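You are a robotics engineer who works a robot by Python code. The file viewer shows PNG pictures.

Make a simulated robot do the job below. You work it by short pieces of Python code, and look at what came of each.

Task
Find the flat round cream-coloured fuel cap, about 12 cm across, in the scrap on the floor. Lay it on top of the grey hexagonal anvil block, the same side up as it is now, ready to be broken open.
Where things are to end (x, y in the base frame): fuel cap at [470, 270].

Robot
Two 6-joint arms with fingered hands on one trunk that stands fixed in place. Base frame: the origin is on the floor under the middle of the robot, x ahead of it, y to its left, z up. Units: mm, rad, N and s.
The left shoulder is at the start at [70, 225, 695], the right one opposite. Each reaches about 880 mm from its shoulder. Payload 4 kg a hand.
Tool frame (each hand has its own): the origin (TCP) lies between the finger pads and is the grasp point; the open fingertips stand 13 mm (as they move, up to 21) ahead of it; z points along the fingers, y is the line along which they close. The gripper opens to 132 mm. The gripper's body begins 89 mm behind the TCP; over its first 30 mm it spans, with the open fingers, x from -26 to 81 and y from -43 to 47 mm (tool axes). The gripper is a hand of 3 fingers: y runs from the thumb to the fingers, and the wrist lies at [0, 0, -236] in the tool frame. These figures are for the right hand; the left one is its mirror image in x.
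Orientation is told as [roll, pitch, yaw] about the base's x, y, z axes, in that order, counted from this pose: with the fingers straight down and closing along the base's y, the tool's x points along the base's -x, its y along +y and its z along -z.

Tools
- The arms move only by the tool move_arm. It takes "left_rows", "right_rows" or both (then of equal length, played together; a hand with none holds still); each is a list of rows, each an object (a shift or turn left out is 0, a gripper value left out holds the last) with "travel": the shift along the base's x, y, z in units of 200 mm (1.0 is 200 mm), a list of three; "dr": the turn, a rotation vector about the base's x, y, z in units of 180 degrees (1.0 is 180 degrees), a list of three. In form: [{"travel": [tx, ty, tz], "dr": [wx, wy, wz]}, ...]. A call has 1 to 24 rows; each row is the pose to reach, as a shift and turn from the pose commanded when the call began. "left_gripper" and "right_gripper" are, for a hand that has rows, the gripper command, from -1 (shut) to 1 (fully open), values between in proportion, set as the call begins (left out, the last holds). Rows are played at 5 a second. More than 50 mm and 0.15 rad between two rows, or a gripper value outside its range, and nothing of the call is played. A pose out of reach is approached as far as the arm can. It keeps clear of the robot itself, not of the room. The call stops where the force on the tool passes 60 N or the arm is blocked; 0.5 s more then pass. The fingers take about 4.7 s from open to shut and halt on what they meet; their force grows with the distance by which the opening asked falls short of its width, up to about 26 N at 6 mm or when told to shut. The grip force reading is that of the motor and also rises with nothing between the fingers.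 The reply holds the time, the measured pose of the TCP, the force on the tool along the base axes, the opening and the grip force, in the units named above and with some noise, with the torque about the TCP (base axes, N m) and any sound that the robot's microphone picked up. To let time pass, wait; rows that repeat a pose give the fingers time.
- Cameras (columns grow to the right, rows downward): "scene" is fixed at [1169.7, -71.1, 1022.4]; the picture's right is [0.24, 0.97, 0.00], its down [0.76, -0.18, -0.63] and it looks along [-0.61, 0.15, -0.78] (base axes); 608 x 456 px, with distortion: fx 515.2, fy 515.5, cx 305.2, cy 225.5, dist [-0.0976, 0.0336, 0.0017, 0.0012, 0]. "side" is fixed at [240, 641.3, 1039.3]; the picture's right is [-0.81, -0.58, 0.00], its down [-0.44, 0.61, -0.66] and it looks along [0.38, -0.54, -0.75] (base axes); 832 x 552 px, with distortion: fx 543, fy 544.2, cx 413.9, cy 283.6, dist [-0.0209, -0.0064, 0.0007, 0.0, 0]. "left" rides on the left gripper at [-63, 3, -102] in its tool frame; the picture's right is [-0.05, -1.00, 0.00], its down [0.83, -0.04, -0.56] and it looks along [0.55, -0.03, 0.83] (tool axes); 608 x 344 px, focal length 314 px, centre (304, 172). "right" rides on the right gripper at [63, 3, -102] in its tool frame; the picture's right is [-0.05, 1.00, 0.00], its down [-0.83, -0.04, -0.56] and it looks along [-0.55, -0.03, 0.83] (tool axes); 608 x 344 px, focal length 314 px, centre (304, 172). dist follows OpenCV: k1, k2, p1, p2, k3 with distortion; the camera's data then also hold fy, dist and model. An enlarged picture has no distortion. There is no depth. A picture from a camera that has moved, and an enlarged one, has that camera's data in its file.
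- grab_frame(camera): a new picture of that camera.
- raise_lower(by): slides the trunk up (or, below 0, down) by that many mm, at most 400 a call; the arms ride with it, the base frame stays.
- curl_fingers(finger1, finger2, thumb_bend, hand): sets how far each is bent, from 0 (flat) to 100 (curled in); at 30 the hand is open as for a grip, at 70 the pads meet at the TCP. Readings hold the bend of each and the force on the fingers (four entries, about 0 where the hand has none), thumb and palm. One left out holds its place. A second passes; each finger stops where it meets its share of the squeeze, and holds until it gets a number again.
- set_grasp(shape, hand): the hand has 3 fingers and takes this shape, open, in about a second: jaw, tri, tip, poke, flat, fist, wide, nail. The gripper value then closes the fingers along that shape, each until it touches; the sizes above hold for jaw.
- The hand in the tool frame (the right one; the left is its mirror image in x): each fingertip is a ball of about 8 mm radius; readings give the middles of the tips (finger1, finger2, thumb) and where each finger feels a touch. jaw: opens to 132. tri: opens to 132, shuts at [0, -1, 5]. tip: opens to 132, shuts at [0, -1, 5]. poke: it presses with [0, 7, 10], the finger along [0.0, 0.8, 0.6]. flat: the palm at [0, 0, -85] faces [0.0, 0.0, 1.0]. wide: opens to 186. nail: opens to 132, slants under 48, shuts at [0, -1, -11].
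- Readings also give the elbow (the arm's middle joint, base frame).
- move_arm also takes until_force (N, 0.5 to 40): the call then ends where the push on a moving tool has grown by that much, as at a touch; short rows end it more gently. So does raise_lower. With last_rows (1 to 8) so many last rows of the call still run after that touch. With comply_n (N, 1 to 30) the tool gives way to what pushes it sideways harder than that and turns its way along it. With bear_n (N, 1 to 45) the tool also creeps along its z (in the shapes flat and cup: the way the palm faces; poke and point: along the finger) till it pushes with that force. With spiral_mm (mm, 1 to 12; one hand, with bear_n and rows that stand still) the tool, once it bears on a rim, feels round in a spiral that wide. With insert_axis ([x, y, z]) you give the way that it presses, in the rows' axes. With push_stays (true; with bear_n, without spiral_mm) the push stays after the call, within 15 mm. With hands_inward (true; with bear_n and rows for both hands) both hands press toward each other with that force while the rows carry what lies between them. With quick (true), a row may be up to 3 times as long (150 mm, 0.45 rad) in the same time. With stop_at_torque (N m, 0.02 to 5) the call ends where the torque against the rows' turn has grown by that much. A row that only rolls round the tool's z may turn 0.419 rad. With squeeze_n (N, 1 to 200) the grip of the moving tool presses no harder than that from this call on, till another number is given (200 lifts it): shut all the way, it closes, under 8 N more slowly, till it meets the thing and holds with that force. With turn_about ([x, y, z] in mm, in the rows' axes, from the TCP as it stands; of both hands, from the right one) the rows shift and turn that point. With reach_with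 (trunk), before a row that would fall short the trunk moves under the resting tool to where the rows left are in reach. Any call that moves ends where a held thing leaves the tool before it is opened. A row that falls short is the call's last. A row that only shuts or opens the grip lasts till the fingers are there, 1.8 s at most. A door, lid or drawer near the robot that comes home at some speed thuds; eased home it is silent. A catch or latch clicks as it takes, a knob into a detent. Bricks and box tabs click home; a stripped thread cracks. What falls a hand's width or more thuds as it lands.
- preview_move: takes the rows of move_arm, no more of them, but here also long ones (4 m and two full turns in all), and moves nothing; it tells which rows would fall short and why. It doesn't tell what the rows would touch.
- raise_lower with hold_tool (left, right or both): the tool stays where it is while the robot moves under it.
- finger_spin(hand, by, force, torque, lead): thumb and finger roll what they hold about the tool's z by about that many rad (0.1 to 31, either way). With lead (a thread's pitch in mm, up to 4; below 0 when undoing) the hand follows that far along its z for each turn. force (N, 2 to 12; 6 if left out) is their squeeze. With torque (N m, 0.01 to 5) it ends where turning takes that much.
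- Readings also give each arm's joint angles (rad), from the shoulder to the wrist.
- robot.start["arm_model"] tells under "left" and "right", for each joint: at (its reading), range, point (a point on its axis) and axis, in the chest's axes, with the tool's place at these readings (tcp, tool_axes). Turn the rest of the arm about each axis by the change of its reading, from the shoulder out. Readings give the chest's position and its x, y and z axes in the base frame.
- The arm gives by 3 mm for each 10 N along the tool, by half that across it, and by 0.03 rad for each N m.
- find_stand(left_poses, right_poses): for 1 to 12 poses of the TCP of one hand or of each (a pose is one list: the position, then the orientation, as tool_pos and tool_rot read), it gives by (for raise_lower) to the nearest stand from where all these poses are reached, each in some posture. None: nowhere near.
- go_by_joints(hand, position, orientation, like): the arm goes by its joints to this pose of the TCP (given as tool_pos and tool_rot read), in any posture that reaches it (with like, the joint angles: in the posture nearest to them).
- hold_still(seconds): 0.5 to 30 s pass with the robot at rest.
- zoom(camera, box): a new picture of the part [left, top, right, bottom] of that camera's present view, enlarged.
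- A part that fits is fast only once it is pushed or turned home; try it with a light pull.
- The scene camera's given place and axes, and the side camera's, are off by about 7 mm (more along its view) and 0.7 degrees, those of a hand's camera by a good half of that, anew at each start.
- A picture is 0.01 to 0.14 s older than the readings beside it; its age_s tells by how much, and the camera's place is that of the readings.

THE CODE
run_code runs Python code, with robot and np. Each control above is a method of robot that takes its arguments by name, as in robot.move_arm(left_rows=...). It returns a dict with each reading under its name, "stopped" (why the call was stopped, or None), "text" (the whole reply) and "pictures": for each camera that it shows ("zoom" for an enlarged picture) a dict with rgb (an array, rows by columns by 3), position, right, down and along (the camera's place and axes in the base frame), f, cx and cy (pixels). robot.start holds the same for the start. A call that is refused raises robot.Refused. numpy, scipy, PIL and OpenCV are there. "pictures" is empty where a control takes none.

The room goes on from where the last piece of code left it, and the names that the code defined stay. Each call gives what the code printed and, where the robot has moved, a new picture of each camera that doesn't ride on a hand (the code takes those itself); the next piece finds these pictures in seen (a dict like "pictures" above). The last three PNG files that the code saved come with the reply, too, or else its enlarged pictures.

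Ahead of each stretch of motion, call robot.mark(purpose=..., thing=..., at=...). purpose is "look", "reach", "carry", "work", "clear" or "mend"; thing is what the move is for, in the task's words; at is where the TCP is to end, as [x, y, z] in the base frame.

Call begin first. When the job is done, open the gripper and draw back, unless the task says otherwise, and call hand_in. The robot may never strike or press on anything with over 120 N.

Request:
begin()

```text
The code runs in /workdir/runs/start0.
time: 0.0
left_tool_pos: [301.9, 333.2, 302.1]
left_tool_rot: [0.0, 0.001, 0.002]
left_ft_force: [-0.1, -0.4, 0.3]
left_ft_torque: [0.04, 0.04, 0.01]
left_grip_width: 131.8
left_grasp_force: 0.1
left_shape: jaw
left_bend: [30.0, 30.0, 30.0]
left_finger forces: [0.0, 0.0, 0.1, 0.0, 0.0, 0.0]
left_fingertips: [[-12.4, 73.9, 5.0], [11.8, 73.1, 4.2], [-0.1, -75.2, 4.5]]
left_joint angles: [2.499, 1.464, 0.0, 2.396, 1.105, 1.072, -0.586]
left_elbow: [114.6, 546.7, 704.4]
right_tool_pos: [660.4, -225.0, 549.4]
right_tool_rot: [0.001, 0.002, 0.001]
right_ft_force: [-0.4, 0.7, 0.7]
right_ft_torque: [0.01, 0.0, 0.01]
right_grip_width: 132.0
right_grasp_force: 0.0
right_shape: jaw
right_bend: [30.0, 30.0, 30.0]
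right_finger forces: [0.1, 0.0, 0.1, 0.0, 0.0, 0.2]
right_fingertips: [[12.1, 74.5, 4.8], [-12.1, 73.5, 4.7], [-0.3, -75.6, 4.4]]
right_joint angles: [2.272, 0.0, 0.0, 1.052, 0.0, -1.203, -1.571]
right_elbow: [335.3, -227.0, 878.7]
trunk travel left (down, up): [-228.0, 612.0]
chest position: [14.5, -0.9, 695.2]
chest axes: [[0.9998, 0.0, -0.0191], [0.0, 1.0, 0.0], [0.0191, 0.0, 0.9998]]
at 0 s; pictures: scene, side
```

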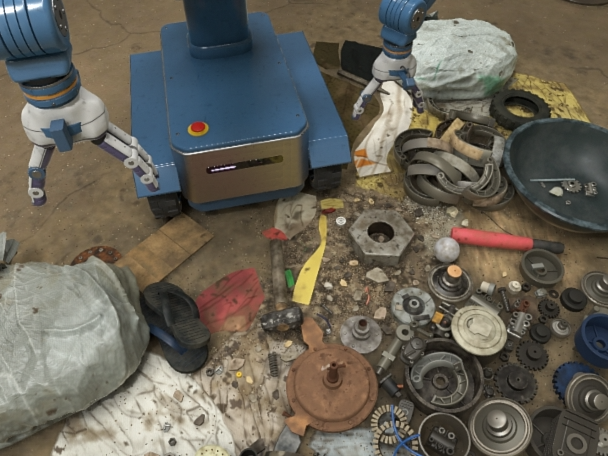

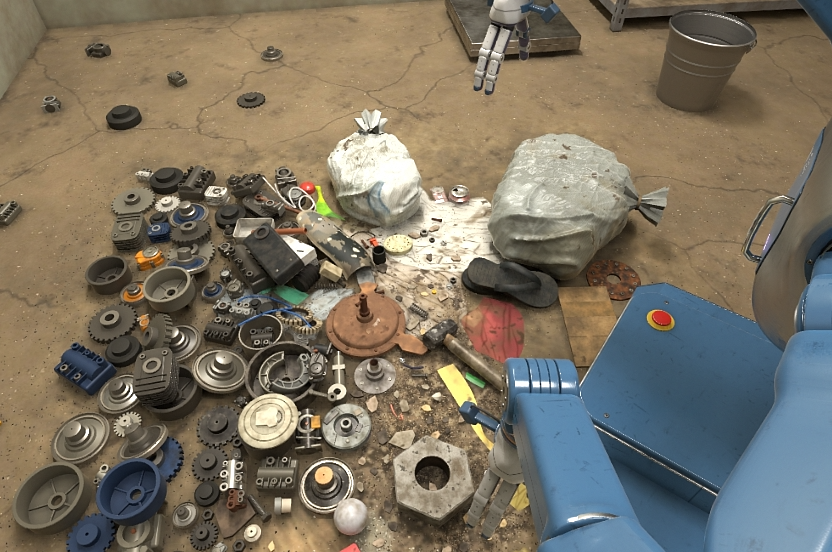

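```python
from PIL import Image
import cv2
print(robot.start.keys())
for k,p in robot.start['pictures'].items():
    print(k,{a:b for a,b in p.items() if a!='rgb'})
Z={}
def zm(name,cam,box):
    r=robot.zoom(camera=cam,box=box)
    p=r['pictures']['zoom']; Z[name]=p
    Image.fromarray(p['rgb']).save(name+'.png')
    print(name,p['rgb'].shape,{a:b for a,b in p.items() if a!='rgb'})
    return p
zm('sc_cap','scene',[420,285,540,375])
zm('si_cap','side',[195,372,345,472])
zm('si_anv','side',[360,428,510,528])
```

```text
dict_keys(['stopped', 'text', 'time', 'left_tool_pos', 'left_tool_rot', 'left_ft_force', 'left_ft_torque', 'left_grip_width', 'left_grasp_force', 'left_shape', 'left_bend', 'left_finger forces', 'left_fingertips', 'left_joint angles', 'left_elbow', 'right_tool_pos', 'right_tool_rot', 'right_ft_force', 'right_ft_torque', 'right_grip_width', 'right_grasp_force', 'right_shape', 'right_bend', 'right_finger forces', 'right_fingertips', 'right_joint angles', 'right_elbow', 'trunk travel left (down, up)', 'chest position', 'chest axes', 'pictures', 'arm_model'])
scene {'position': array([1169.7,  -71.1, 1022.4]), 'right': array([0.2378, 0.9713, 0.    ]), 'down': array([ 0.7552, -0.1849, -0.6289]), 'along': array([-0.6109,  0.1496, -0.7775]), 'f': 515.2, 'cx': 305.2, 'cy': 225.5, 'fy': 515.5, 'dist': array([-0.0976,  0.0336,  0.0017,  0.0012,  0.    ]), 'model': 'radial', 'age_s': 0.064}
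right {'position': array([ 596. , -222.2,  652.9]), 'right': array([ 5.290e-02,  9.986e-01, -5.000e-04]), 'down': array([ 0.8313, -0.0437,  0.554 ]), 'along': array([ 0.5532, -0.0297, -0.8325]), 'f': 313.8, 'cx': 304.0, 'cy': 172.0, 'age_s': 0.031}
left {'position': array([363. , 337.6, 403.8]), 'right': array([ 5.230e-02, -9.987e-01, -5.000e-04]), 'down': array([-0.8305, -0.0439,  0.5552]), 'along': array([-0.5545, -0.0286, -0.8317]), 'f': 313.8, 'cx': 304.0, 'cy': 172.0, 'age_s': 0.053}
side {'position': array([ 240. ,  641.3, 1039.3]), 'right': array([-0.8131, -0.5822,  0.    ]), 'down': array([-0.4376,  0.6112, -0.6595]), 'along': array([ 0.384 , -0.5362, -0.7517]), 'f': 543.0, 'cx': 413.9, 'cy': 283.6, 'fy': 544.2, 'dist': array([-0.0209, -0.0064,  0.0007,  0.    ,  0.    ]), 'model': 'radial', 'age_s': 0.09}
sc_cap (454, 608, 3) {'position': array([1169.7,  -71.1, 1022.4]), 'right': array([0.2378, 0.9713, 0.    ]), 'down': array([ 0.7552, -0.1849, -0.6289]), 'along': array([-0.6109,  0.1496, -0.7775]), 'f': 2502.3, 'cx': -560.2, 'cy': -289.2, 'age_s': 0.064}
si_cap (550, 832, 3) {'position': array([ 240. ,  641.3, 1039.3]), 'right': array([-0.8131, -0.5822,  0.    ]), 'down': array([-0.4376,  0.6112, -0.6595]), 'along': array([ 0.384 , -0.5362, -0.7517]), 'f': 2967.5, 'cx': 1206.1, 'cy': -482.7, 'age_s': 0.09}
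si_anv (550, 832, 3) {'position': array([ 240. ,  641.3, 1039.3]), 'right': array([-0.8131, -0.5822,  0.    ]), 'down': array([-0.4376,  0.6112, -0.6595]), 'along': array([ 0.384 , -0.5362, -0.7517]), 'f': 2970.0, 'cx': 299.8, 'cy': -789.1, 'age_s': 0.09}
at 0 s; pictures: sc_cap.png, si_cap.png, si_anv.png
```

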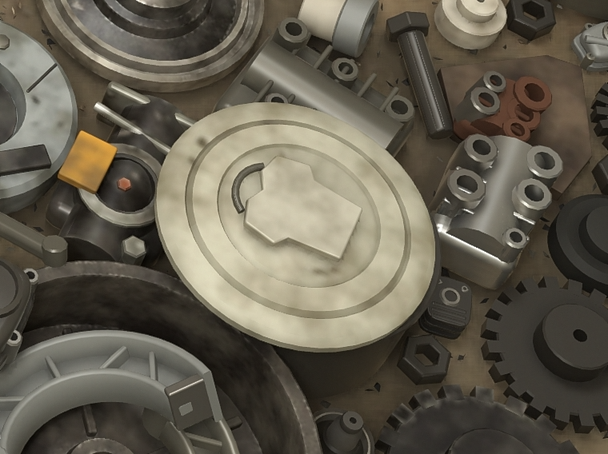

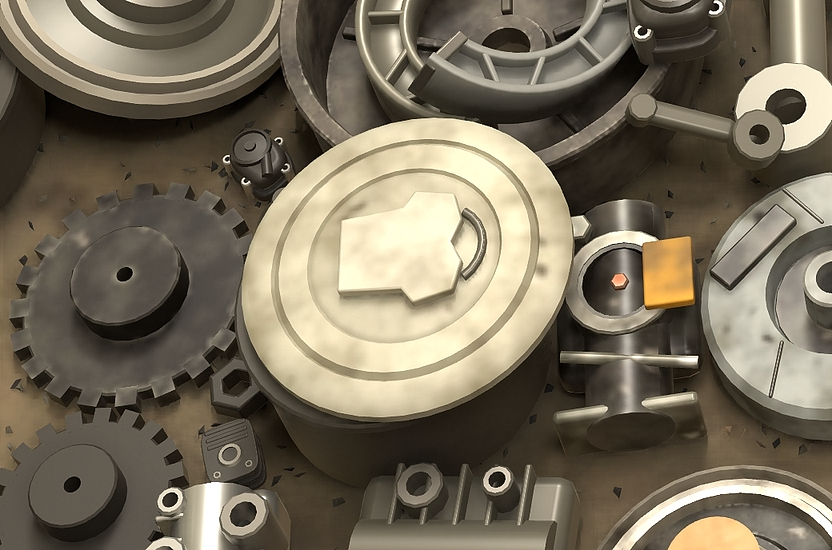

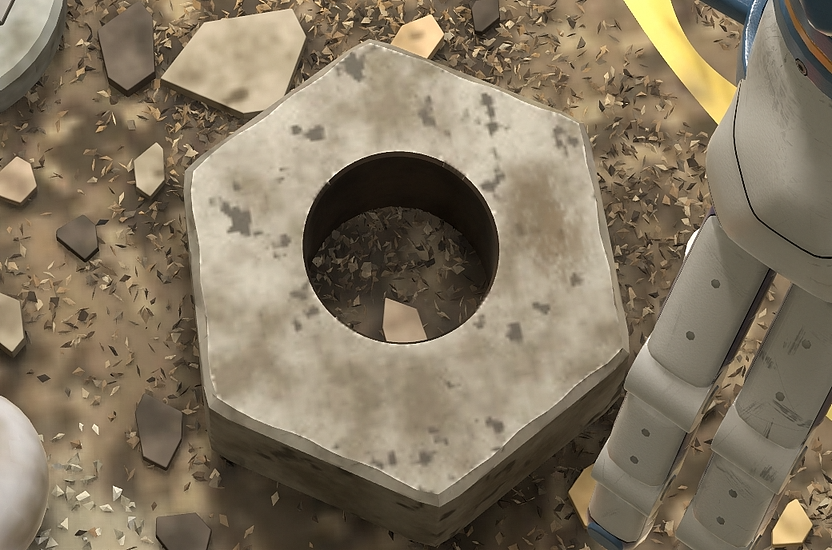

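```python
zm('sc_anv','scene',[322,190,442,280])
r=robot.grab_frame(camera='left'); p=r['pictures']['left']; Image.fromarray(p['rgb']).save('left0.png')
zm('sc_wide','scene',[340,200,580,380])
```

```text
sc_anv (454, 608, 3) {'position': array([1169.7,  -71.1, 1022.4]), 'right': array([0.2378, 0.9713, 0.    ]), 'down': array([ 0.7552, -0.1849, -0.6289]), 'along': array([-0.6109,  0.1496, -0.7775]), 'f': 2584.9, 'cx': -83.7, 'cy': 179.5, 'age_s': 0.064}
sc_wide (454, 608, 3) {'position': array([1169.7,  -71.1, 1022.4]), 'right': array([0.2378, 0.9713, 0.    ]), 'down': array([ 0.7552, -0.1849, -0.6289]), 'along': array([-0.6109,  0.1496, -0.7775]), 'f': 1260.2, 'cx': -85.1, 'cy': 64.9, 'age_s': 0.064}
at 0 s; pictures: sc_anv.png, left0.png, sc_wide.png
```

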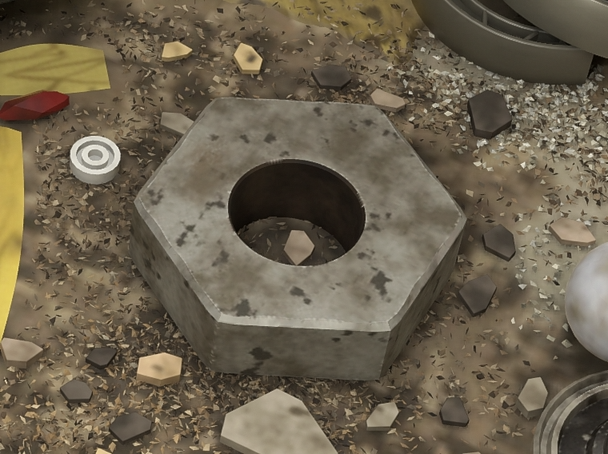

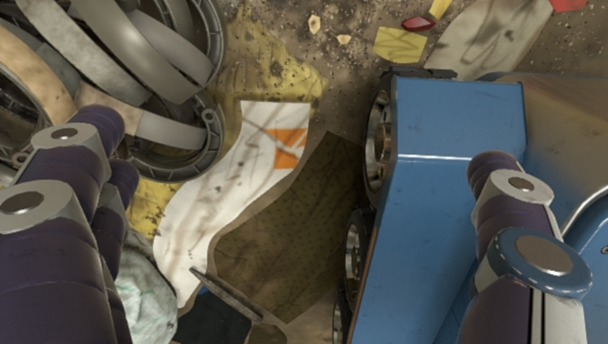

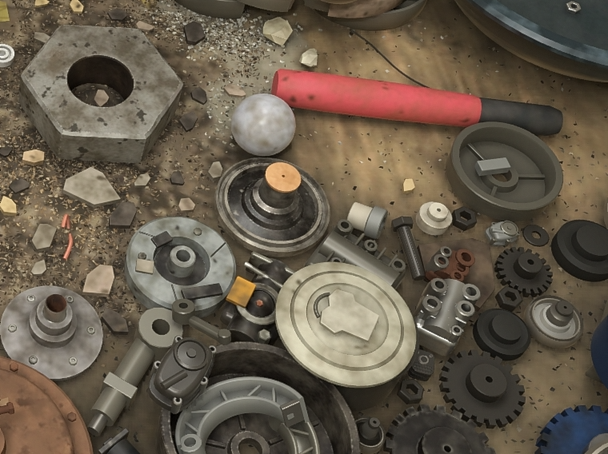

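```python
def ray(p,u,v):
    d=p['along']+p['right']*(u-p['cx'])/p['f']+p['down']*(v-p['cy'])/p.get('fy',p['f'])
    return np.array(p['position'],float),d/np.linalg.norm(d)
def tri(*obs):
    A=np.zeros((3,3));b=np.zeros(3);rs=[]
    for p,u,v in obs:
        o,d=ray(p,u,v);M=np.eye(3)-np.outer(d,d);A+=M;b+=M@o;rs.append((o,M))
    X=np.linalg.solve(A,b)
    return X,[round(float(np.linalg.norm(M@(X-o))),1) for o,M in rs]
def proj(p,X):
    d=np.asarray(X,float)-p['position'];z=d@p['along']
    return np.stack([p['cx']+p['f']*(d@p['right'])/z,p['cy']+p.get('fy',p['f'])*(d@p['down'])/z],-1)
def onz(p,u,v,z):
    o,d=ray(p,u,v);return o+d*(z-o[2])/d[2]
np.set_printoptions(precision=2,suppress=True)
A,B=Z['sc_cap'],Z['si_cap']
pairs={'flapc1':((361,208),(339,291)),'flapc2':((341,257),(341,220)),'red hex':((125,184),(620,281)),'gear hole':((580,335),(124,274)),'nut':((426,356),(236,383)),
'handle1':((263,165),(464,277)),'handle2':((241,211),(464,210)),'ring':((450,297),(230,455)),'boss':((293,30),(498,480)),'boss2':((399,106),(418,484))}
for k,(a,b) in pairs.items(): print(k,*tri((A,*a),(B,*b)))
A,B=Z['sc_anv'],Z['si_anv']
pairs2={'hole':((297,212),(401,247)),'v1':((219,319),(368,42)),'v2':((388,325),(191,172)),'v3':((464,217),(215,399)),'v4':((381,106),(440,495)),'v5':((216,98),(622,348)),'v6':((138,203),(580,125)),'chip':((298,265),(386,298))}
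for k,(a,b) in pairs2.items(): print(k,*tri((A,*a),(B,*b)))
```

```text
flapc1 [774.37 425.01  68.44] [1.4, 1.4]
flapc2 [793.57 405.63  69.82] [1.5, 1.5]
red hex [718.52 351.74  21.86] [2.4, 2.4]
gear hole [845.12 472.95  74.44] [11.1, 11.1]
nut [817.24 457.03  -3.11] [1.0, 1.0]
handle1 [744.09 394.93  65.33] [1.8, 1.8]
handle2 [762.45 376.09  66.11] [1.6, 1.6]
ring [795.81 478.28   1.03] [1.2, 1.2]
boss [682.85 440.56  60.47] [1.3, 1.3]
boss2 [717.8  464.33  49.22] [13.4, 13.4]
hole [451.58 292.52  30.63] [4.1, 4.1]
v1 [503.86 236.2   29.88] [3.6, 3.6]
v2 [526.6  312.56  30.17] [3.4, 3.4]
v3 [473.29 371.06  29.45] [4.1, 4.1]
v4 [395.64 354.83  30.58] [5.9, 5.9]
v5 [371.2  277.33  29.68] [3.9, 3.9]
v6 [425.45 218.85  28.61] [4.9, 4.9]
chip [454.14 296.82 -10.24] [4.4, 4.4]
at 0 s; pictures: none, as the robot has not moved
```

```python
def enh(name,g=0.55,s=2,crop=None,out=None):
    im=Z[name]['rgb'].astype(float)/255
    if crop: im=im[crop[1]:crop[3],crop[0]:crop[2]]
    im=(im**g*255).astype(np.uint8)
    im=cv2.resize(im,None,fx=s,fy=s,interpolation=cv2.INTER_CUBIC)
    Image.fromarray(im).save((out or name+'_e')+'.png')
enh('sc_cap',s=3,crop=(120,70,500,430))
enh('si_cap',s=2.5,crop=(190,90,620,510))
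r=robot.grab_frame(camera='right'); Z['right0']=r['pictures']['right']; enh('right0',g=1,s=2)
Z['left0']=robot.grab_frame(camera='left')['pictures']['left']
```

```text
at 0 s; pictures: sc_cap_e.png, si_cap_e.png, right0_e.png
```

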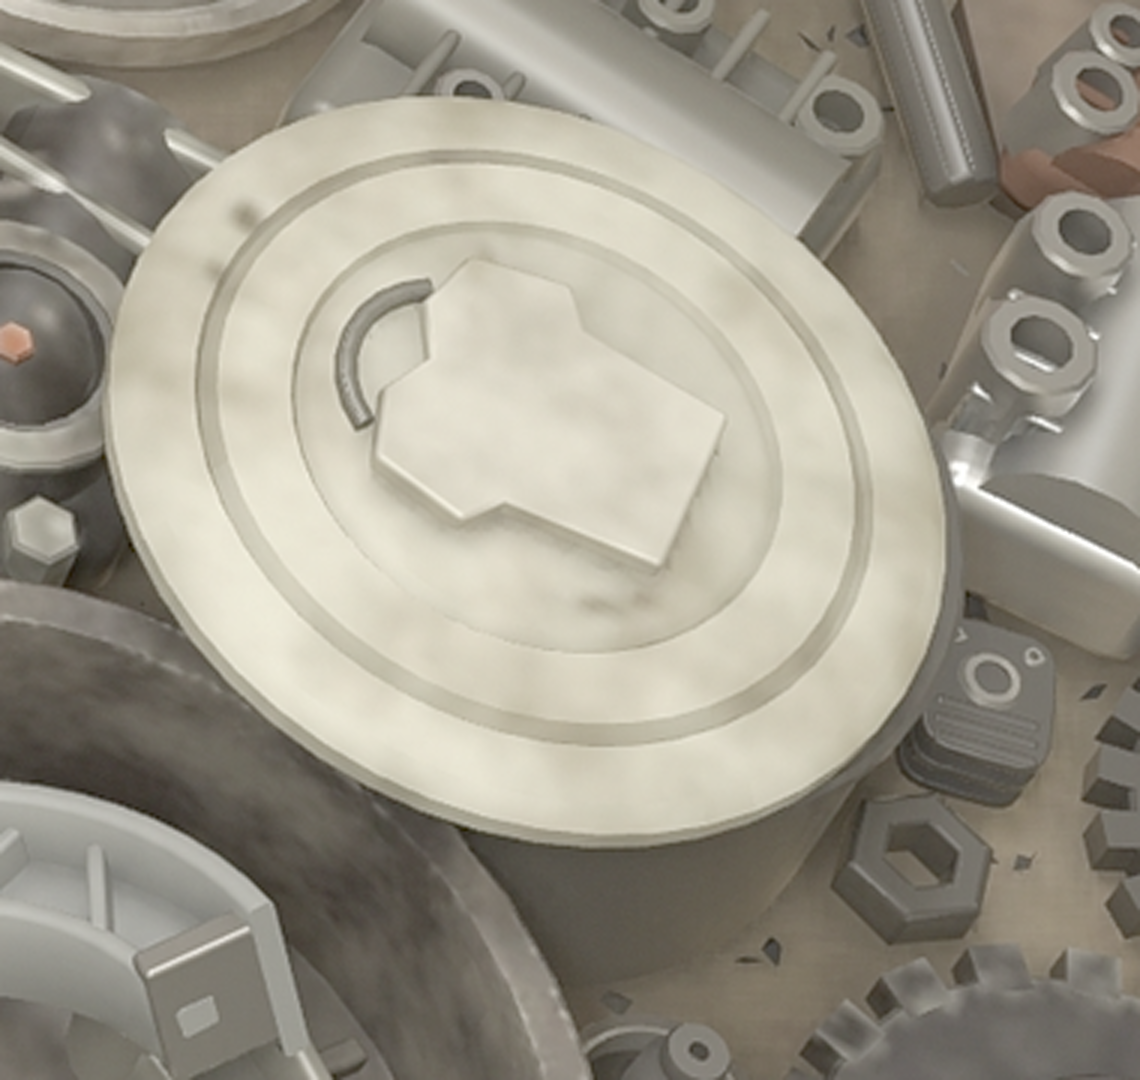

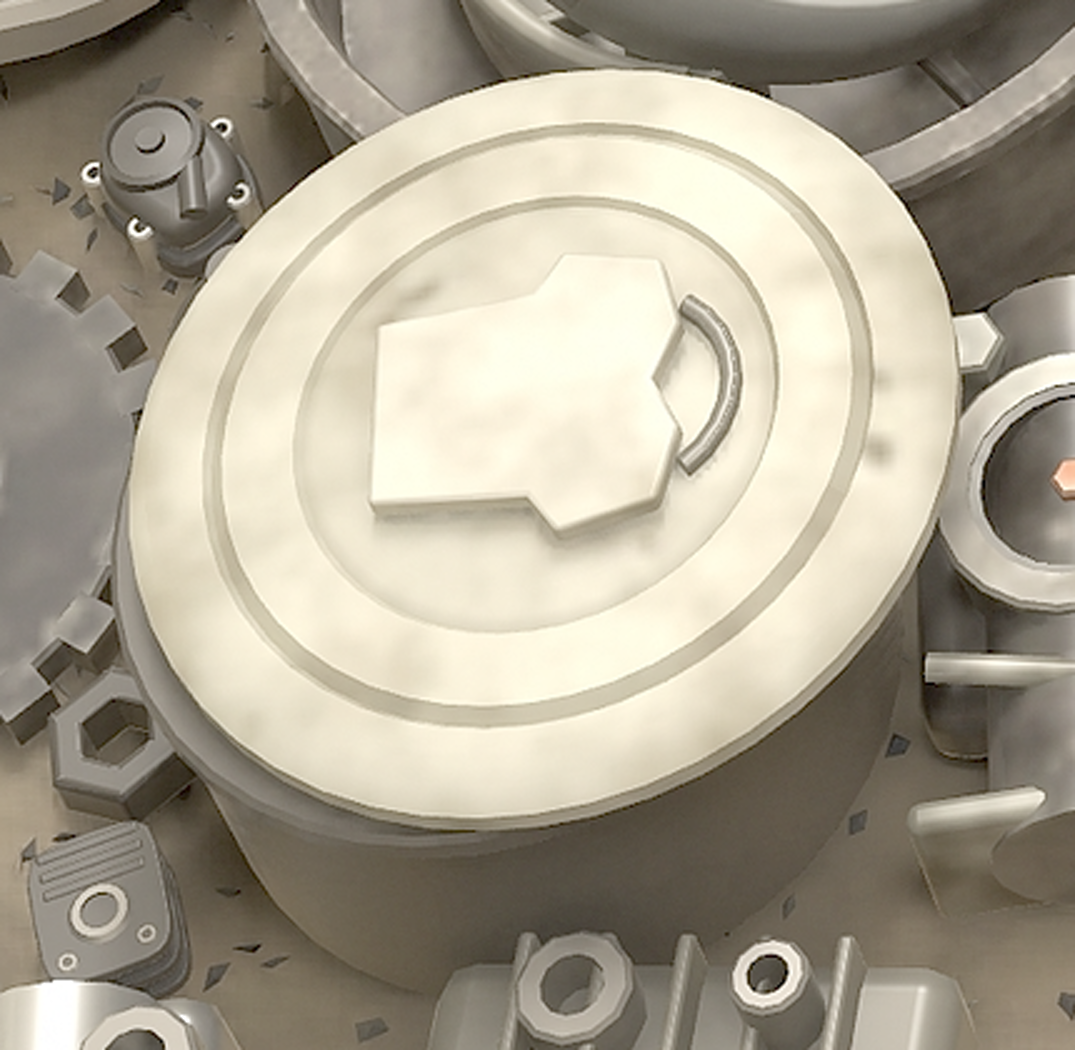

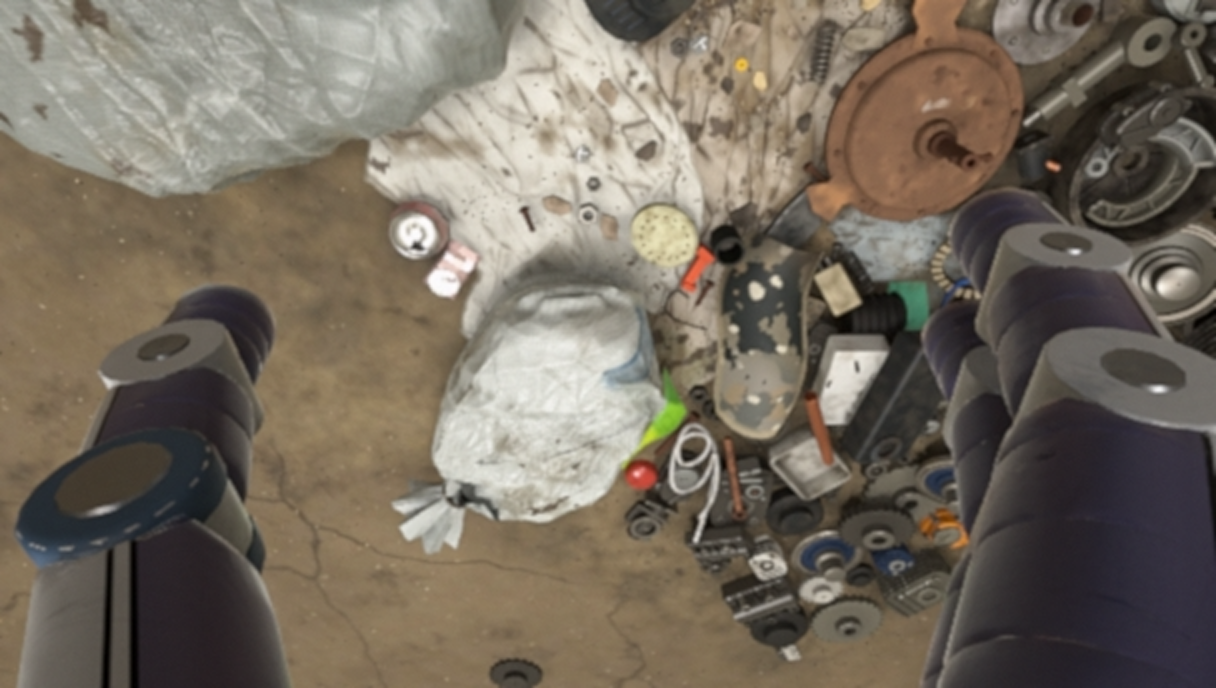

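```python
from scipy.spatial.transform import Rotation as Rot
R0=np.diag([-1.,1,-1])
def toolR(rpy): return Rot.from_euler('xyz',rpy).as_matrix()@R0
S=robot.start
tips={}
for h in('left','right'):
    R=toolR(S[h+'_tool_rot']); tips[h]=np.array(S[h+'_tool_pos'])+np.array(S[h+'_fingertips'])@R.T
    print(h,tips[h])
def draw(name,pts,rad=8,out=None,s=1):
    p=Z[name];im=np.ascontiguousarray(p['rgb']).copy()
    for X in pts:
        uv=proj(p,X);z=(X-p['position'])@p['along']
        cv2.circle(im,tuple(int(round(x)) for x in uv),int(p['f']*rad/z),(255,0,0),1)
    return im
import io,contextlib
def zq(name,cam,box):
    Z[name]=robot.zoom(camera=cam,box=box)['pictures']['zoom'];return Z[name]
zq('sc_L','scene',[335,60,445,142]); zq('sc_R','scene',[10,110,180,237]); zq('si_L','side',[420,452,570,552]); zq('si_R','side',[425,10,575,110])
Image.fromarray(np.hstack([draw('sc_L',tips['left']),draw('sc_R',tips['right'])])).save('a.png')
Image.fromarray(draw('si_L',tips['left'])).save('b.png')
Image.fromarray(draw('si_R',tips['right'])).save('c.png')
for n,h in(('sc_L','left'),('sc_R','right'),('si_L','left'),('si_R','right')): print(n,proj(Z[n],tips[h]))
```

```text
left [[314.15 407.12 297.09]
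 [289.95 406.28 297.91]
 [302.15 258.   297.6 ]]
right [[ 648.22 -150.51  544.7 ]
 [ 672.42 -151.48  544.75]
 [ 660.77 -300.6   544.92]]
sc_L [[465.6  239.32]
 [442.64 203.32]
 [116.75 274.37]]
sc_R [[517.71 208.59]
 [518.67 252.23]
 [111.39 298.46]]
si_L [[287.31 386.55]
 [376.25 444.06]
 [619.36 -60.64]]
si_R [[344.   453.3 ]
 [281.7  429.61]
 [529.6  262.94]]
at 0 s; pictures: a.png, b.png, c.png
```

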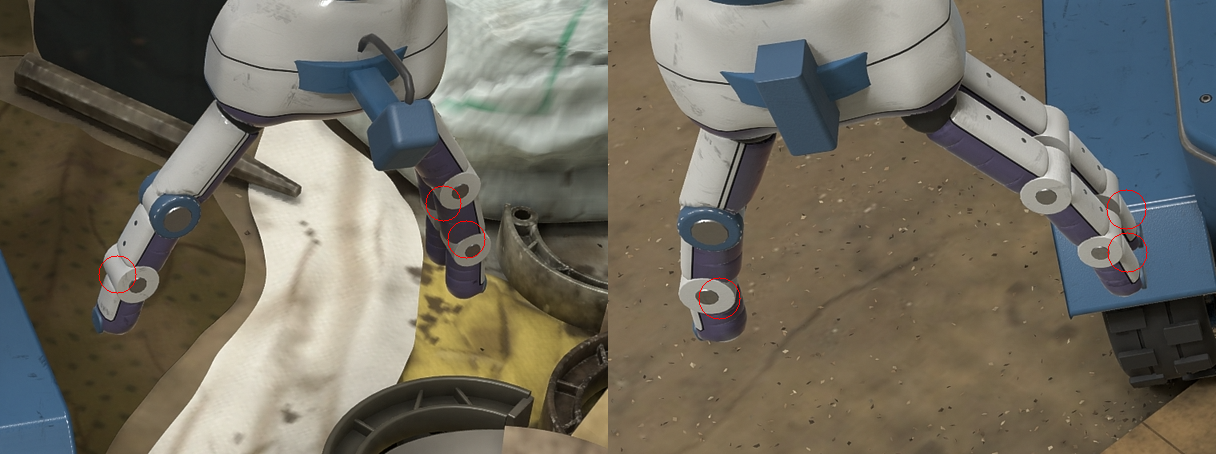

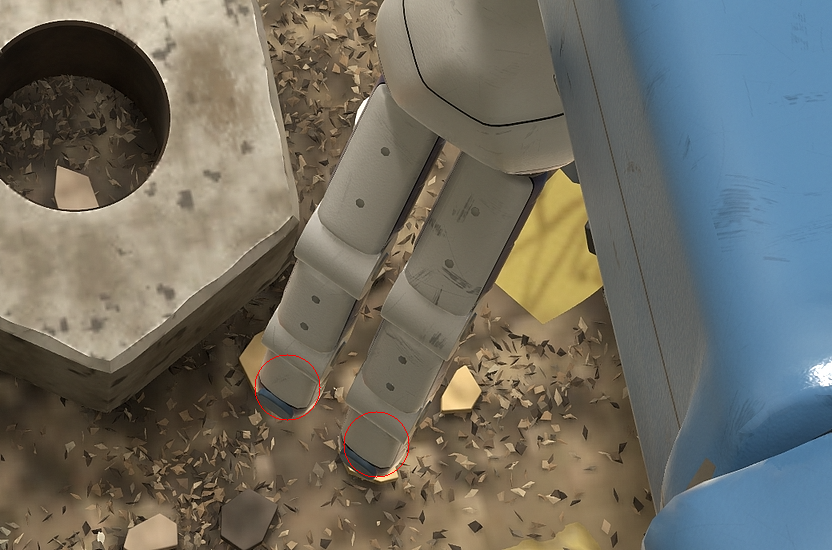

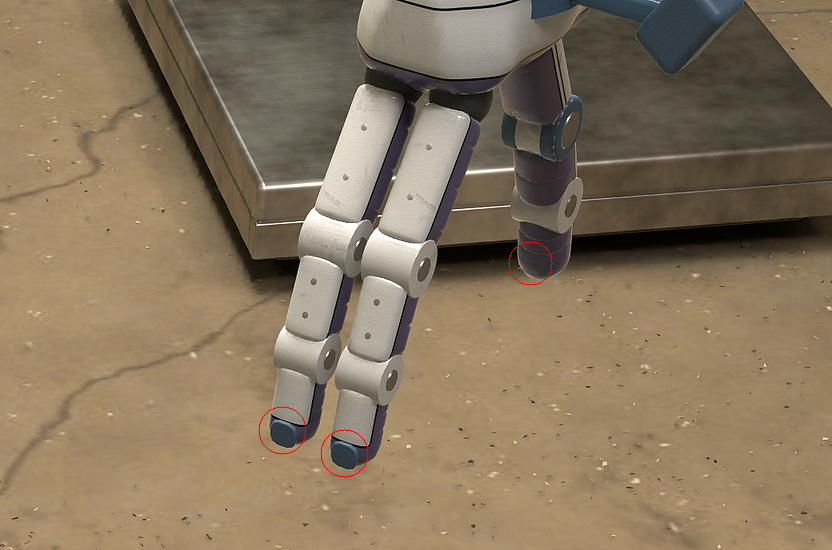

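```python
from scipy.optimize import least_squares
camof=lambda n:'scene' if n.startswith('sc') else 'side' if n.startswith('si') else 'left' if n.startswith('l') else 'right'
known=[('sc_L',(465,280),tips['left'][0]),('sc_L',(441,246),tips['left'][1]),('sc_L',(119,315),tips['left'][2]),
('sc_R',(514,231),tips['right'][0]),('sc_R',(514,276),tips['right'][1]),('sc_R',(111,321),tips['right'][2]),
('si_L',(288,388),tips['left'][0]),('si_L',(375,446),tips['left'][1]),
('si_R',(355,445),tips['right'][0]),('si_R',(294,422),tips['right'][1]),('si_R',(542,255),tips['right'][2])]
e1=lambda u,v:(120+(u+.5)/3-.5,70+(v+.5)/3-.5)
e2=lambda u,v:(190+(u+.5)/2.5-.5,90+(v+.5)/2.5-.5)
ties={
'flap1':[('sc_cap',e1(724,414)),('si_cap',e2(372,501))],
'flap2':[('sc_cap',e1(660,563)),('si_cap',e2(380,326))],
'notch':[('sc_cap',e1(429,359)),('si_cap',e2(653,378))],
'h1':[('sc_cap',e1(430,289)),('si_cap',e2(684,466))],
'h2':[('sc_cap',e1(364,423)),('si_cap',e2(686,303))],
'spot':[('sc_cap',e1(245,215)),('si_cap',e2(879,449))],
'redhex':[('sc_cap',e1(14,341)),('si_cap',(620,281))],
'bolt':[('sc_cap',e1(43,528)),('si_cap',e2(973,340))],
'nut':[('sc_cap',e1(920,852)),('si_cap',e2(116,728))],
'ring':[('sc_cap',e1(991,678)),('si_cap',e2(99,909))],
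'knob':[('sc_cap',e1(700,1049)),('si_cap',e2(150,138))],
'boss':[('sc_cap',e1(838,113)),('si_cap',e2(572,981))],
'gear':[('sc_cap',(580,335)),('si_cap',(73,484))],
}
for k,(a,b) in pairs2.items():
    if k not in('v4',): ties['a_'+k]=[('sc_anv',a),('si_anv',b)]
floorpts={}
def adj(n,C):
    p=dict(Z[n]);c=C[camof(n)]
    M=np.stack([p['right'],p['down'],p['along']],1)
    M2=M@Rot.from_rotvec(c[3:]).as_matrix()
    p['position']=p['position']+M@c[:3];p['right'],p['down'],p['along']=M2.T
    return p
cams=['scene','side','left','right']
def BA(verbose=True):
    keys=list(ties)
    X0=np.array([tri(*[(Z[n],*uv) for n,uv in ties[k]])[0] for k in keys])
    def unpack(x): return {c:x[6*i:6*i+6]*np.array([1,1,1,.001,.001,.001]) for i,c in enumerate(cams)},x[24:].reshape(-1,3)
    def res(x):
        C,X=unpack(x);r=[]
        P={n:adj(n,C) for n in Z}
        for c in cams:
            s=1 if c in('scene','side') else .55
            r+=list(C[c]/(s*np.array([4,4,7,.008,.008,.008])))
        for n,uv,Xk in known:
            z=(Xk-P[n]['position'])@P[n]['along']
            r+=list((proj(P[n],Xk)-uv)*z/P[n]['f']/1.3)
        for k,Xk in zip(keys,X):
            for n,uv in ties[k]:
                z=(Xk-P[n]['position'])@P[n]['along']
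                r+=list((proj(P[n],Xk)-uv)*z/P[n]['f']/0.7)
            if k in floorpts: r.append((Xk[2]-floorpts[k])/1.5)
        return np.array(r)
    s=least_squares(res,np.r_[np.zeros(24),X0.ravel()],loss='soft_l1')
    C,X=unpack(s.x)
    P={n:adj(n,C) for n in Z}
    if verbose:
        for c in cams: print(c,C[c][:3],np.degrees(C[c][3:]))
        for k in keys: print(k,*tri(*[(P[n],*uv) for n,uv in ties[k]]))
        for n,uv,Xk in known: print(n,proj(P[n],Xk)-uv)
    return C,P,dict(zip(keys,X))
C,P,X=BA()
```

```text
scene [ 6.36 -2.52 -2.52] [ 0.63 -0.29 -0.33]
side [-0.78 -0.24  3.15] [-0.11 -0.07 -0.19]
left [0. 0. 0.] [-0. -0. -0.]
right [ 0. -0. -0.] [ 0. -0. -0.]
flap1 [764.42 428.92  82.8 ] [0.2, 0.2]
flap2 [783.41 409.66  82.85] [0.0, 0.0]
notch [746.61 392.64  82.25] [0.1, 0.1]
h1 [734.96 399.    79.3 ] [0.0, 0.0]
h2 [752.62 380.78  79.5 ] [0.1, 0.1]
spot [716.24 380.12  75.9 ] [0.1, 0.1]
redhex [709.14 356.21  36.67] [0.1, 0.1]
bolt [737.74 348.54  35.11] [0.3, 0.3]
nut [805.95 460.45  13.61] [0.3, 0.3]
ring [784.9  481.36  17.65] [0.3, 0.3]
knob [843.92 398.63  58.57] [5.0, 5.0]
boss [708.54 467.14  64.49] [11.8, 11.8]
gear [817.27 522.67  25.01] [0.0, 0.0]
a_hole [445.97 296.45  48.  ] [0.1, 0.1]
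a_v1 [497.81 240.98  45.86] [0.3, 0.3]
a_v2 [519.87 316.64  46.78] [0.0, 0.0]
a_v3 [467.02 374.14  47.56] [0.5, 0.5]
a_v5 [366.85 281.02  47.97] [0.6, 0.6]
a_v6 [420.52 223.43  45.4 ] [0.4, 0.4]
a_chip [448.37 300.69   7.84] [0.4, 0.4]
sc_L [1.05 1.66]
sc_L [ 2.46 -0.3 ]
sc_L [-1.09  0.01]
sc_R [0.79 1.41]
sc_R [ 1.02 -0.11]
sc_R [-0.44 -1.23]
si_L [ 3.   -0.52]
si_L [ 5.14 -0.41]
si_R [0.   0.13]
si_R [-1.51 -0.82]
si_R [-0.23 -0.39]
at 0 s; pictures: none, as the robot has not moved
```

```python
for k in('knob','boss'): ties.pop(k)
C,P,X=BA(False)
def rim(name,c0):
    im=Z[name]['rgb'].astype(float)
    m=((im[...,0]+im[...,1])/2-im[...,2]>18)&(im[...,1]>125)&(im[...,0]-im[...,1]<25)
    m=cv2.morphologyEx(m.astype(np.uint8),cv2.MORPH_CLOSE,np.ones((3,3),np.uint8))
    m=cv2.morphologyEx(m,cv2.MORPH_OPEN,np.ones((7,7),np.uint8))
    cs,_=cv2.findContours(m,cv2.RETR_EXTERNAL,cv2.CHAIN_APPROX_NONE)
    c=max(cs,key=cv2.contourArea)[:,0,:].astype(float)
    return c
# hand-picked points on the top outer edge
rs=[e1(*q) for q in [(108,400),(120,300),(175,205),(280,125),(440,97),(600,122),(750,200),(860,310),(930,430),(946,550),(920,670),(840,768),(740,815),(620,835),(480,815),(340,755),(220,650),(140,530)]]
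ri=[e2(*q) for q in [(130,500),(150,385),(225,260),(350,148),(480,88),(620,70),(760,95),(870,165),(940,270),(960,390),(935,520),(860,640),(740,740),(600,800),(470,817),(330,790),(220,715),(155,615)]]
def circ(x,t):
    n=np.array([x[4],x[5],1.]);n/=np.linalg.norm(n);a=np.cross([0,1,0],n);a/=np.linalg.norm(a);b=np.cross(n,a)
    return x[:3]+x[3]*(np.outer(np.cos(t),a)+np.outer(np.sin(t),b))
def fitcirc(obs,x0,level=False):
    def res(x):
        n=np.array([x[4],x[5],1.]);r=[]
        for p,pts in obs:
            for uv in pts:
                o,d=ray(p,*uv);Xp=o+d*((x[:3]-o)@n)/(d@n);r.append(np.linalg.norm(Xp-x[:3])-x[3])
        if level: r+=[x[4]*1e4,x[5]*1e4]
        return r
    s=least_squares(res,x0,loss='soft_l1');return s.x,np.std(s.fun)
cap,e=fitcirc([(P['sc_cap'],rs),(P['si_cap'],ri)],[760,400,75,60,0,0]);print(cap,cap[4:]*57.3,e)
# ortho views
def ortho(p,z,x0,x1,y0,y1,s=3):
    xs,ys=np.meshgrid(np.arange(x0,x1,1/s),np.arange(y1,y0,-1/s))
    uv=proj(p,np.stack([xs,ys,np.full_like(xs,z)],-1)).astype(np.float32)
    return cv2.remap(p['rgb'],uv[...,0],uv[...,1],cv2.INTER_CUBIC)
# drum: top edge and base
dt_s=[e1(*q) for q in [(957,500),(964,570),(950,650),(915,720),(870,762)]]
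dt_i=[e2(*q) for q in [(122,510),(115,570),(125,650),(165,722),(230,785),(310,825),(400,840)]]
print('drum top',fitcirc([(P['sc_cap'],dt_s),(P['si_cap'],dt_i)],[765,410,60,55,0,0],True))
db_s=[e1(*q) for q in [(590,985),(680,962),(760,915),(815,850)]]
db_i=[e2(*q) for q in [(260,890),(320,955),(400,990),(760,915),(850,810),(895,710)]]
print('drum base',fitcirc([(P['sc_cap'],db_s),(P['si_cap'],db_i)],[765,410,0,55,0,0],True))
for k in X: print(k,X[k])
print(robot.start['arm_model']['left'])
```

```text
[758.5  404.02  71.26  57.81  -0.    -0.01] [-0.2 -0.4] 0.2859494080549886
drum top (array([762.58, 414.93,  63.49,  51.02,   0.  ,  -0.  ]), np.float64(0.1397662029349438))
drum base (array([761.82, 415.65,   7.14,  49.88,   0.  ,  -0.  ]), np.float64(0.2254447227919558))
flap1 [764.42 428.6   82.27]
flap2 [783.42 409.33  82.33]
notch [746.6  392.31  81.8 ]
h1 [734.95 398.68  78.85]
h2 [752.61 380.46  79.06]
spot [716.21 379.8   75.49]
redhex [709.11 355.86  36.36]
bolt [737.73 348.18  34.78]
nut [805.94 460.09  13.07]
ring [784.88 481.02  17.09]
gear [817.32 522.33  24.36]
a_hole [445.95 296.24  48.11]
a_v1 [497.76 240.76  45.95]
a_v2 [519.82 316.39  46.75]
a_v3 [467.06 373.87  47.56]
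a_v5 [366.83 280.87  48.22]
a_v6 [420.54 223.25  45.63]
a_chip [448.39 300.44   8.01]
{'at': [2.49984, 1.46433, 0.0, 2.39704, 1.10567, 1.07216, -0.58643], 'range': [[-1.15192, 2.96706], [-0.40143, 2.56563], [0.0, 0.0], [0.03491, 2.51327], [-2.86234, 2.86234], [-2.00713, 2.00713], [-3.00197, 3.00197]], 'point': [[56.7, 155.0, 1.4], [56.7, 225.0, 1.4], [62.7, 321.2, 9.8], [101.1, 545.7, 11.8], [171.6, 491.7, -45.9], [280.5, 333.8, -144.9], [282.6, 333.8, -199.9]], 'axis': [[0.0, -1.0, 0.0], [-0.8123, 0.0, 0.5832], [0.0, 0.0, 0.0], [-0.5799, 0.1062, -0.8077], [-0.5049, 0.7312, 0.4587], [0.8315, 0.5546, 0.0313], [-0.0381, 0.0008, 0.9993]], 'slides': [False, False, False, False, False, False, False], 'tcp': [289.5, 333.6, -381.1], 'tool_axes': [[-0.9993, -0.0014, -0.0381], [-0.0013, 1.0, -0.0009], [0.0381, -0.0008, -0.9993]]}
at 0 s; pictures: none, as the robot has not moved
```

```python
def poseR(yaw,tilt):
    # closing axis (thumb->fingers) at azimuth yaw+90; fingers lean toward azimuth yaw by tilt
    return Rot.from_euler('xyz',[0,-np.radians(tilt),np.radians(yaw)])
for yaw in(-30,0,15,30,45,60,70,90):
    out=[]
    for tilt in(0,10,15,20,25,30,35,40,45):
        try:
            r=robot.find_stand(left_poses=[[758,404,68,0,-np.radians(tilt),np.radians(yaw)]])
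            out.append((tilt,r.get('by')))
        except robot.Refused as ex: out.append((tilt,'X'))
    print(yaw,out)
print(r)
zq('sc_n','scene',[395,265,565,392]); zq('si_n','side',[165,335,385,515])
enh('sc_n',g=.7,s=2); enh('si_n',g=.7,s=1.5)
```

```text
-30 [(0, None), (10, None), (15, None), (20, None), (25, None), (30, None), (35, None), (40, None), (45, None)]
0 [(0, None), (10, None), (15, None), (20, None), (25, None), (30, None), (35, None), (40, None), (45, -200.0)]
15 [(0, None), (10, None), (15, None), (20, None), (25, None), (30, None), (35, None), (40, -200.0), (45, -200.0)]
30 [(0, None), (10, None), (15, None), (20, None), (25, None), (30, None), (35, None), (40, None), (45, -200.0)]
45 [(0, None), (10, None), (15, None), (20, None), (25, None), (30, None), (35, None), (40, None), (45, None)]
60 [(0, None), (10, None), (15, None), (20, None), (25, None), (30, None), (35, None), (40, None), (45, None)]
70 [(0, None), (10, None), (15, None), (20, None), (25, None), (30, None), (35, None), (40, None), (45, None)]
90 [(0, None), (10, None), (15, None), (20, None), (25, None), (30, None), (35, None), (40, None), (45, None)]
{'stopped': None, 'text': 'by: None', 'by': None, 'pictures': {}}
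at 0 s; pictures: scene, side, sc_n_e.png, si_n_e.png
```

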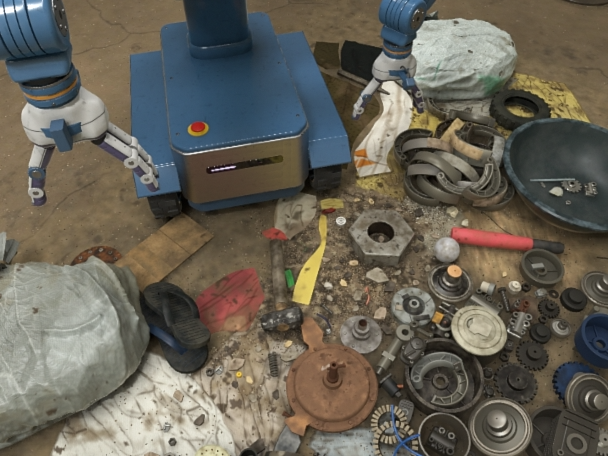

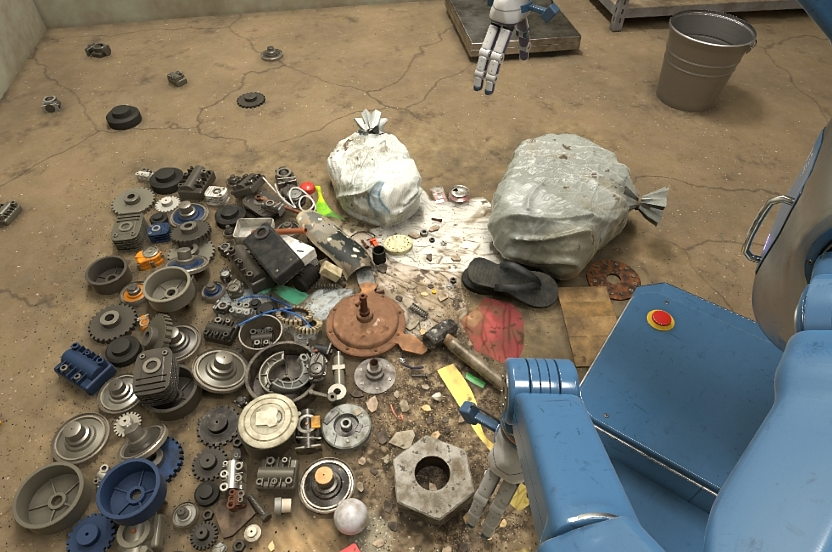

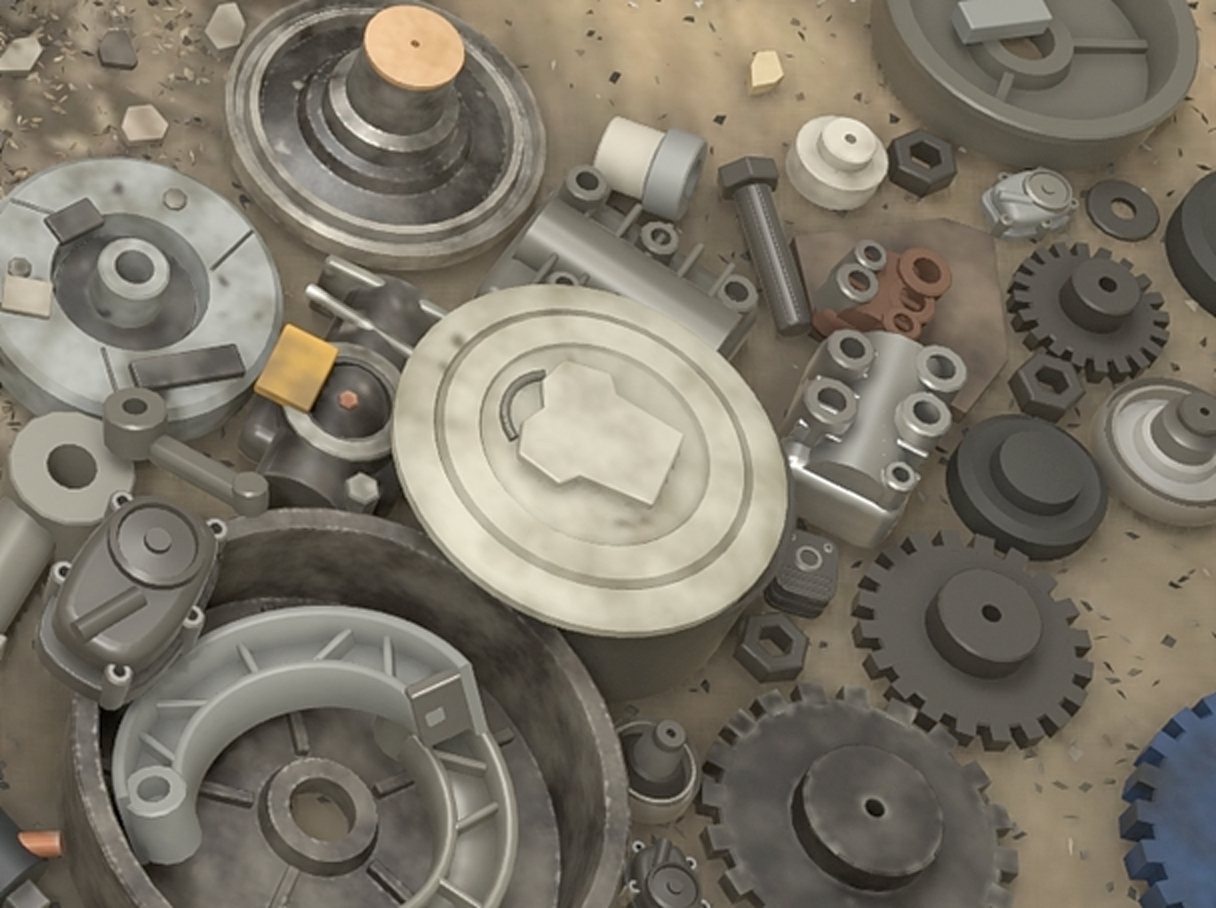

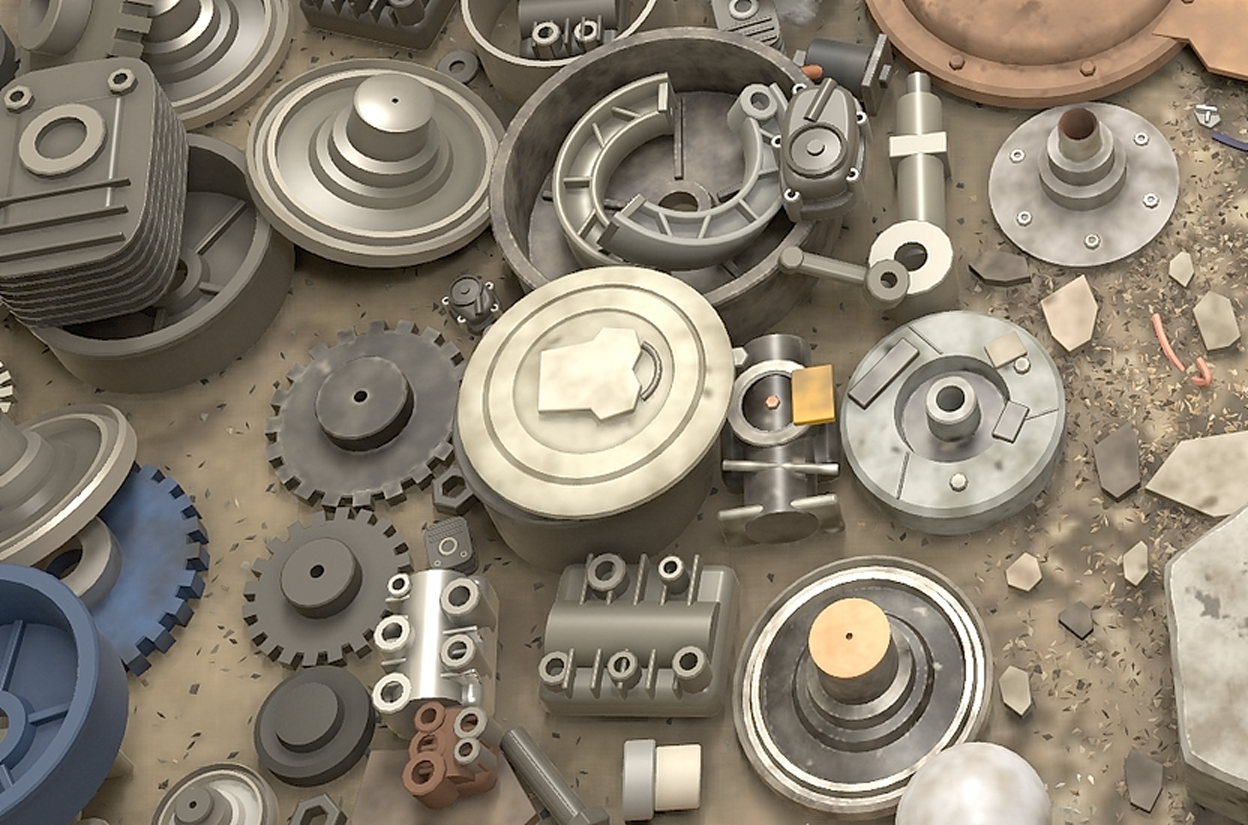

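```python
cur=np.array(S['left_tool_pos'])
def row(p,R,p0,Rc): return {'travel':list(map(float,(np.array(p)-p0)/200)),'dr':list(map(float,(R*Rc.inv()).as_rotvec()/np.pi))}
Rc=Rot.from_euler('xyz',S['left_tool_rot'])
for yaw,tilt in((15,0),(15,20),(15,25),(15,30),(15,35),(45,30),(45,35),(45,40),(60,40),(60,45)):
    r=robot.preview_move(left_rows=[row([758,404,68+225],poseR(yaw,tilt),cur,Rc)])
    print(yaw,tilt,r['text'])
P={n:adj(n,C) for n in Z}
f1=lambda u,v:((u+.5)/2-.5,(v+.5)/2-.5); f2=lambda u,v:((u+.5)/1.5-.5,(v+.5)/1.5-.5)
for k,(a,b) in {'orange top':((414,43),(849,636)),'orangeblk':((300,364),(813,393)),'blk boss1':((585,181),(689,661)),'blk boss2':((737,290),(553,667)),'blk boss3':((564,283),(672,569)),'ch1':((826,400),(460,596)),'ch2':((900,473),(399,584)),'ch3':((848,349),(458,651)),'hub':((134,266),(952,401)),'lever':((134,407),(888,280)),'lever2':((250,486),(792,258)),'cover':((157,540),(814,148)),'gearhub':((874,807),(361,397)),'shoe':((152,789),(758,101)),'shoeplate':((472,667),(600,243))}.items():
    print(k,*tri((P['sc_n'],*f1(*a)),(P['si_n'],*f2(*b))))
bs=[f1(*q) for q in [(240,513),(320,508),(400,523),(570,640),(610,715),(628,800),(620,890),(72,800)]]
bi=[f2(*q) for q in [(492,170),(500,240),(525,285),(520,110),(600,45),(690,27),(770,48),(730,308),(775,277)]]
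print('big drum',fitcirc([(P['sc_n'],bs),(P['si_n'],bi)],[830,300,60,85,0,0],True))
```

```text
15 0 left hand would fall short: row 1 (row 1: joint 4 at its end (1 is at the shoulder); short by 209.0 mm and 0.122 rad; no clear posture reaches the last pose from here; with reach_with the robot looks for a place from which the rows are in reach)
left fingertips at the last pose, as now bent (base frame): [[749.0, 480.0, 288.0], [726.0, 474.0, 288.0], [776.0, 333.0, 291.0]]
15 20 left hand would fall short: row 1 (row 1: joint 4 at its end (1 is at the shoulder); short by 140.0 mm and 0.122 rad; the last pose is in reach with the trunk moved by -50.0 mm; with reach_with the robot looks for a place from which the rows are in reach)
left fingertips at the last pose, as now bent (base frame): [[750.0, 481.0, 293.0], [729.0, 475.0, 284.0], [777.0, 333.0, 291.0]]
15 25 left hand would fall short: row 1 (row 1: joint 4 at its end (1 is at the shoulder); short by 115.0 mm and 0.122 rad; another posture of the arm reaches the last pose; with reach_with the robot looks for a place from which the rows are in reach)
left fingertips at the last pose, as now bent (base frame): [[750.0, 481.0, 294.0], [729.0, 475.0, 284.0], [777.0, 334.0, 291.0]]
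15 30 left hand would fall short: row 1 (row 1: joint 4 at its end (1 is at the shoulder); short by 82.0 mm and 0.087 rad; another posture of the arm reaches the last pose; with reach_with the robot looks for a place from which the rows are in reach)
left fingertips at the last pose, as now bent (base frame): [[750.0, 481.0, 295.0], [730.0, 475.0, 283.0], [777.0, 334.0, 292.0]]
15 35 left hand would fall short: row 1 (row 1: joint 4 at its end (1 is at the shoulder); short by 36.0 mm and 0.052 rad; another posture of the arm reaches the last pose; with reach_with the robot looks for a place from which the rows are in reach)
left fingertips at the last pose, as now bent (base frame): [[750.0, 481.0, 296.0], [731.0, 476.0, 282.0], [777.0, 334.0, 292.0]]
45 30 every row is in reach
left fingertips at the last pose, as now bent (base frame): [[714.0, 467.0, 295.0], [699.0, 453.0, 283.0], [811.0, 354.0, 292.0]]
45 35 every row is in reach
left fingertips at the last pose, as now bent (base frame): [[714.0, 467.0, 296.0], [700.0, 454.0, 282.0], [811.0, 354.0, 292.0]]
45 40 every row is in reach
left fingertips at the last pose, as now bent (base frame): [[713.0, 467.0, 298.0], [701.0, 454.0, 282.0], [811.0, 354.0, 292.0]]
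60 40 left hand would fall short: row 1 (row 1: the arm is stretched; short by 5.0 mm and 0.017 rad; the last pose is in reach with the trunk moved by -50.0 mm; with reach_with the robot looks for a place from which the rows are in reach)
left fingertips at the last pose, as now bent (base frame): [[699.0, 454.0, 298.0], [690.0, 438.0, 282.0], [822.0, 370.0, 292.0]]
60 45 every row is in reach
left fingertips at the last pose, as now bent (base frame): [[699.0, 454.0, 299.0], [690.0, 439.0, 282.0], [822.0, 370.0, 292.0]]
orange top [602.53 419.53  61.24] [0.3, 0.3]
orangeblk [695.98 343.8   41.11] [0.2, 0.2]
blk boss1 [655.18 460.94  42.35] [0.3, 0.3]
blk boss2 [701.09 493.94  35.68] [0.4, 0.4]
blk boss3 [688.68 437.36  41.97] [0.0, 0.0]
ch1 [748.74 496.93  46.12] [0.9, 0.9]
ch2 [775.26 508.22  42.75] [0.2, 0.2]
ch3 [733.03 513.11  44.49] [0.6, 0.6]
hub [646.79 308.61  34.28] [0.1, 0.1]
lever [702.35 285.02  49.04] [0.5, 0.5]
lever2 [740.17 305.63  58.83] [0.1, 0.1]
cover [759.85 264.89  79.75] [0.7, 0.7]
gearhub [864.94 457.59  24.28] [0.4, 0.4]
shoe [818.28 247.1   44.6 ] [1.0, 1.0]
shoeplate [812.19 348.45  60.41] [3.6, 3.6]
big drum (array([824.33, 302.31,  49.29,  80.83,  -0.  ,  -0.  ]), np.float64(0.849825124144807))
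at 0 s; pictures: scene, side
```

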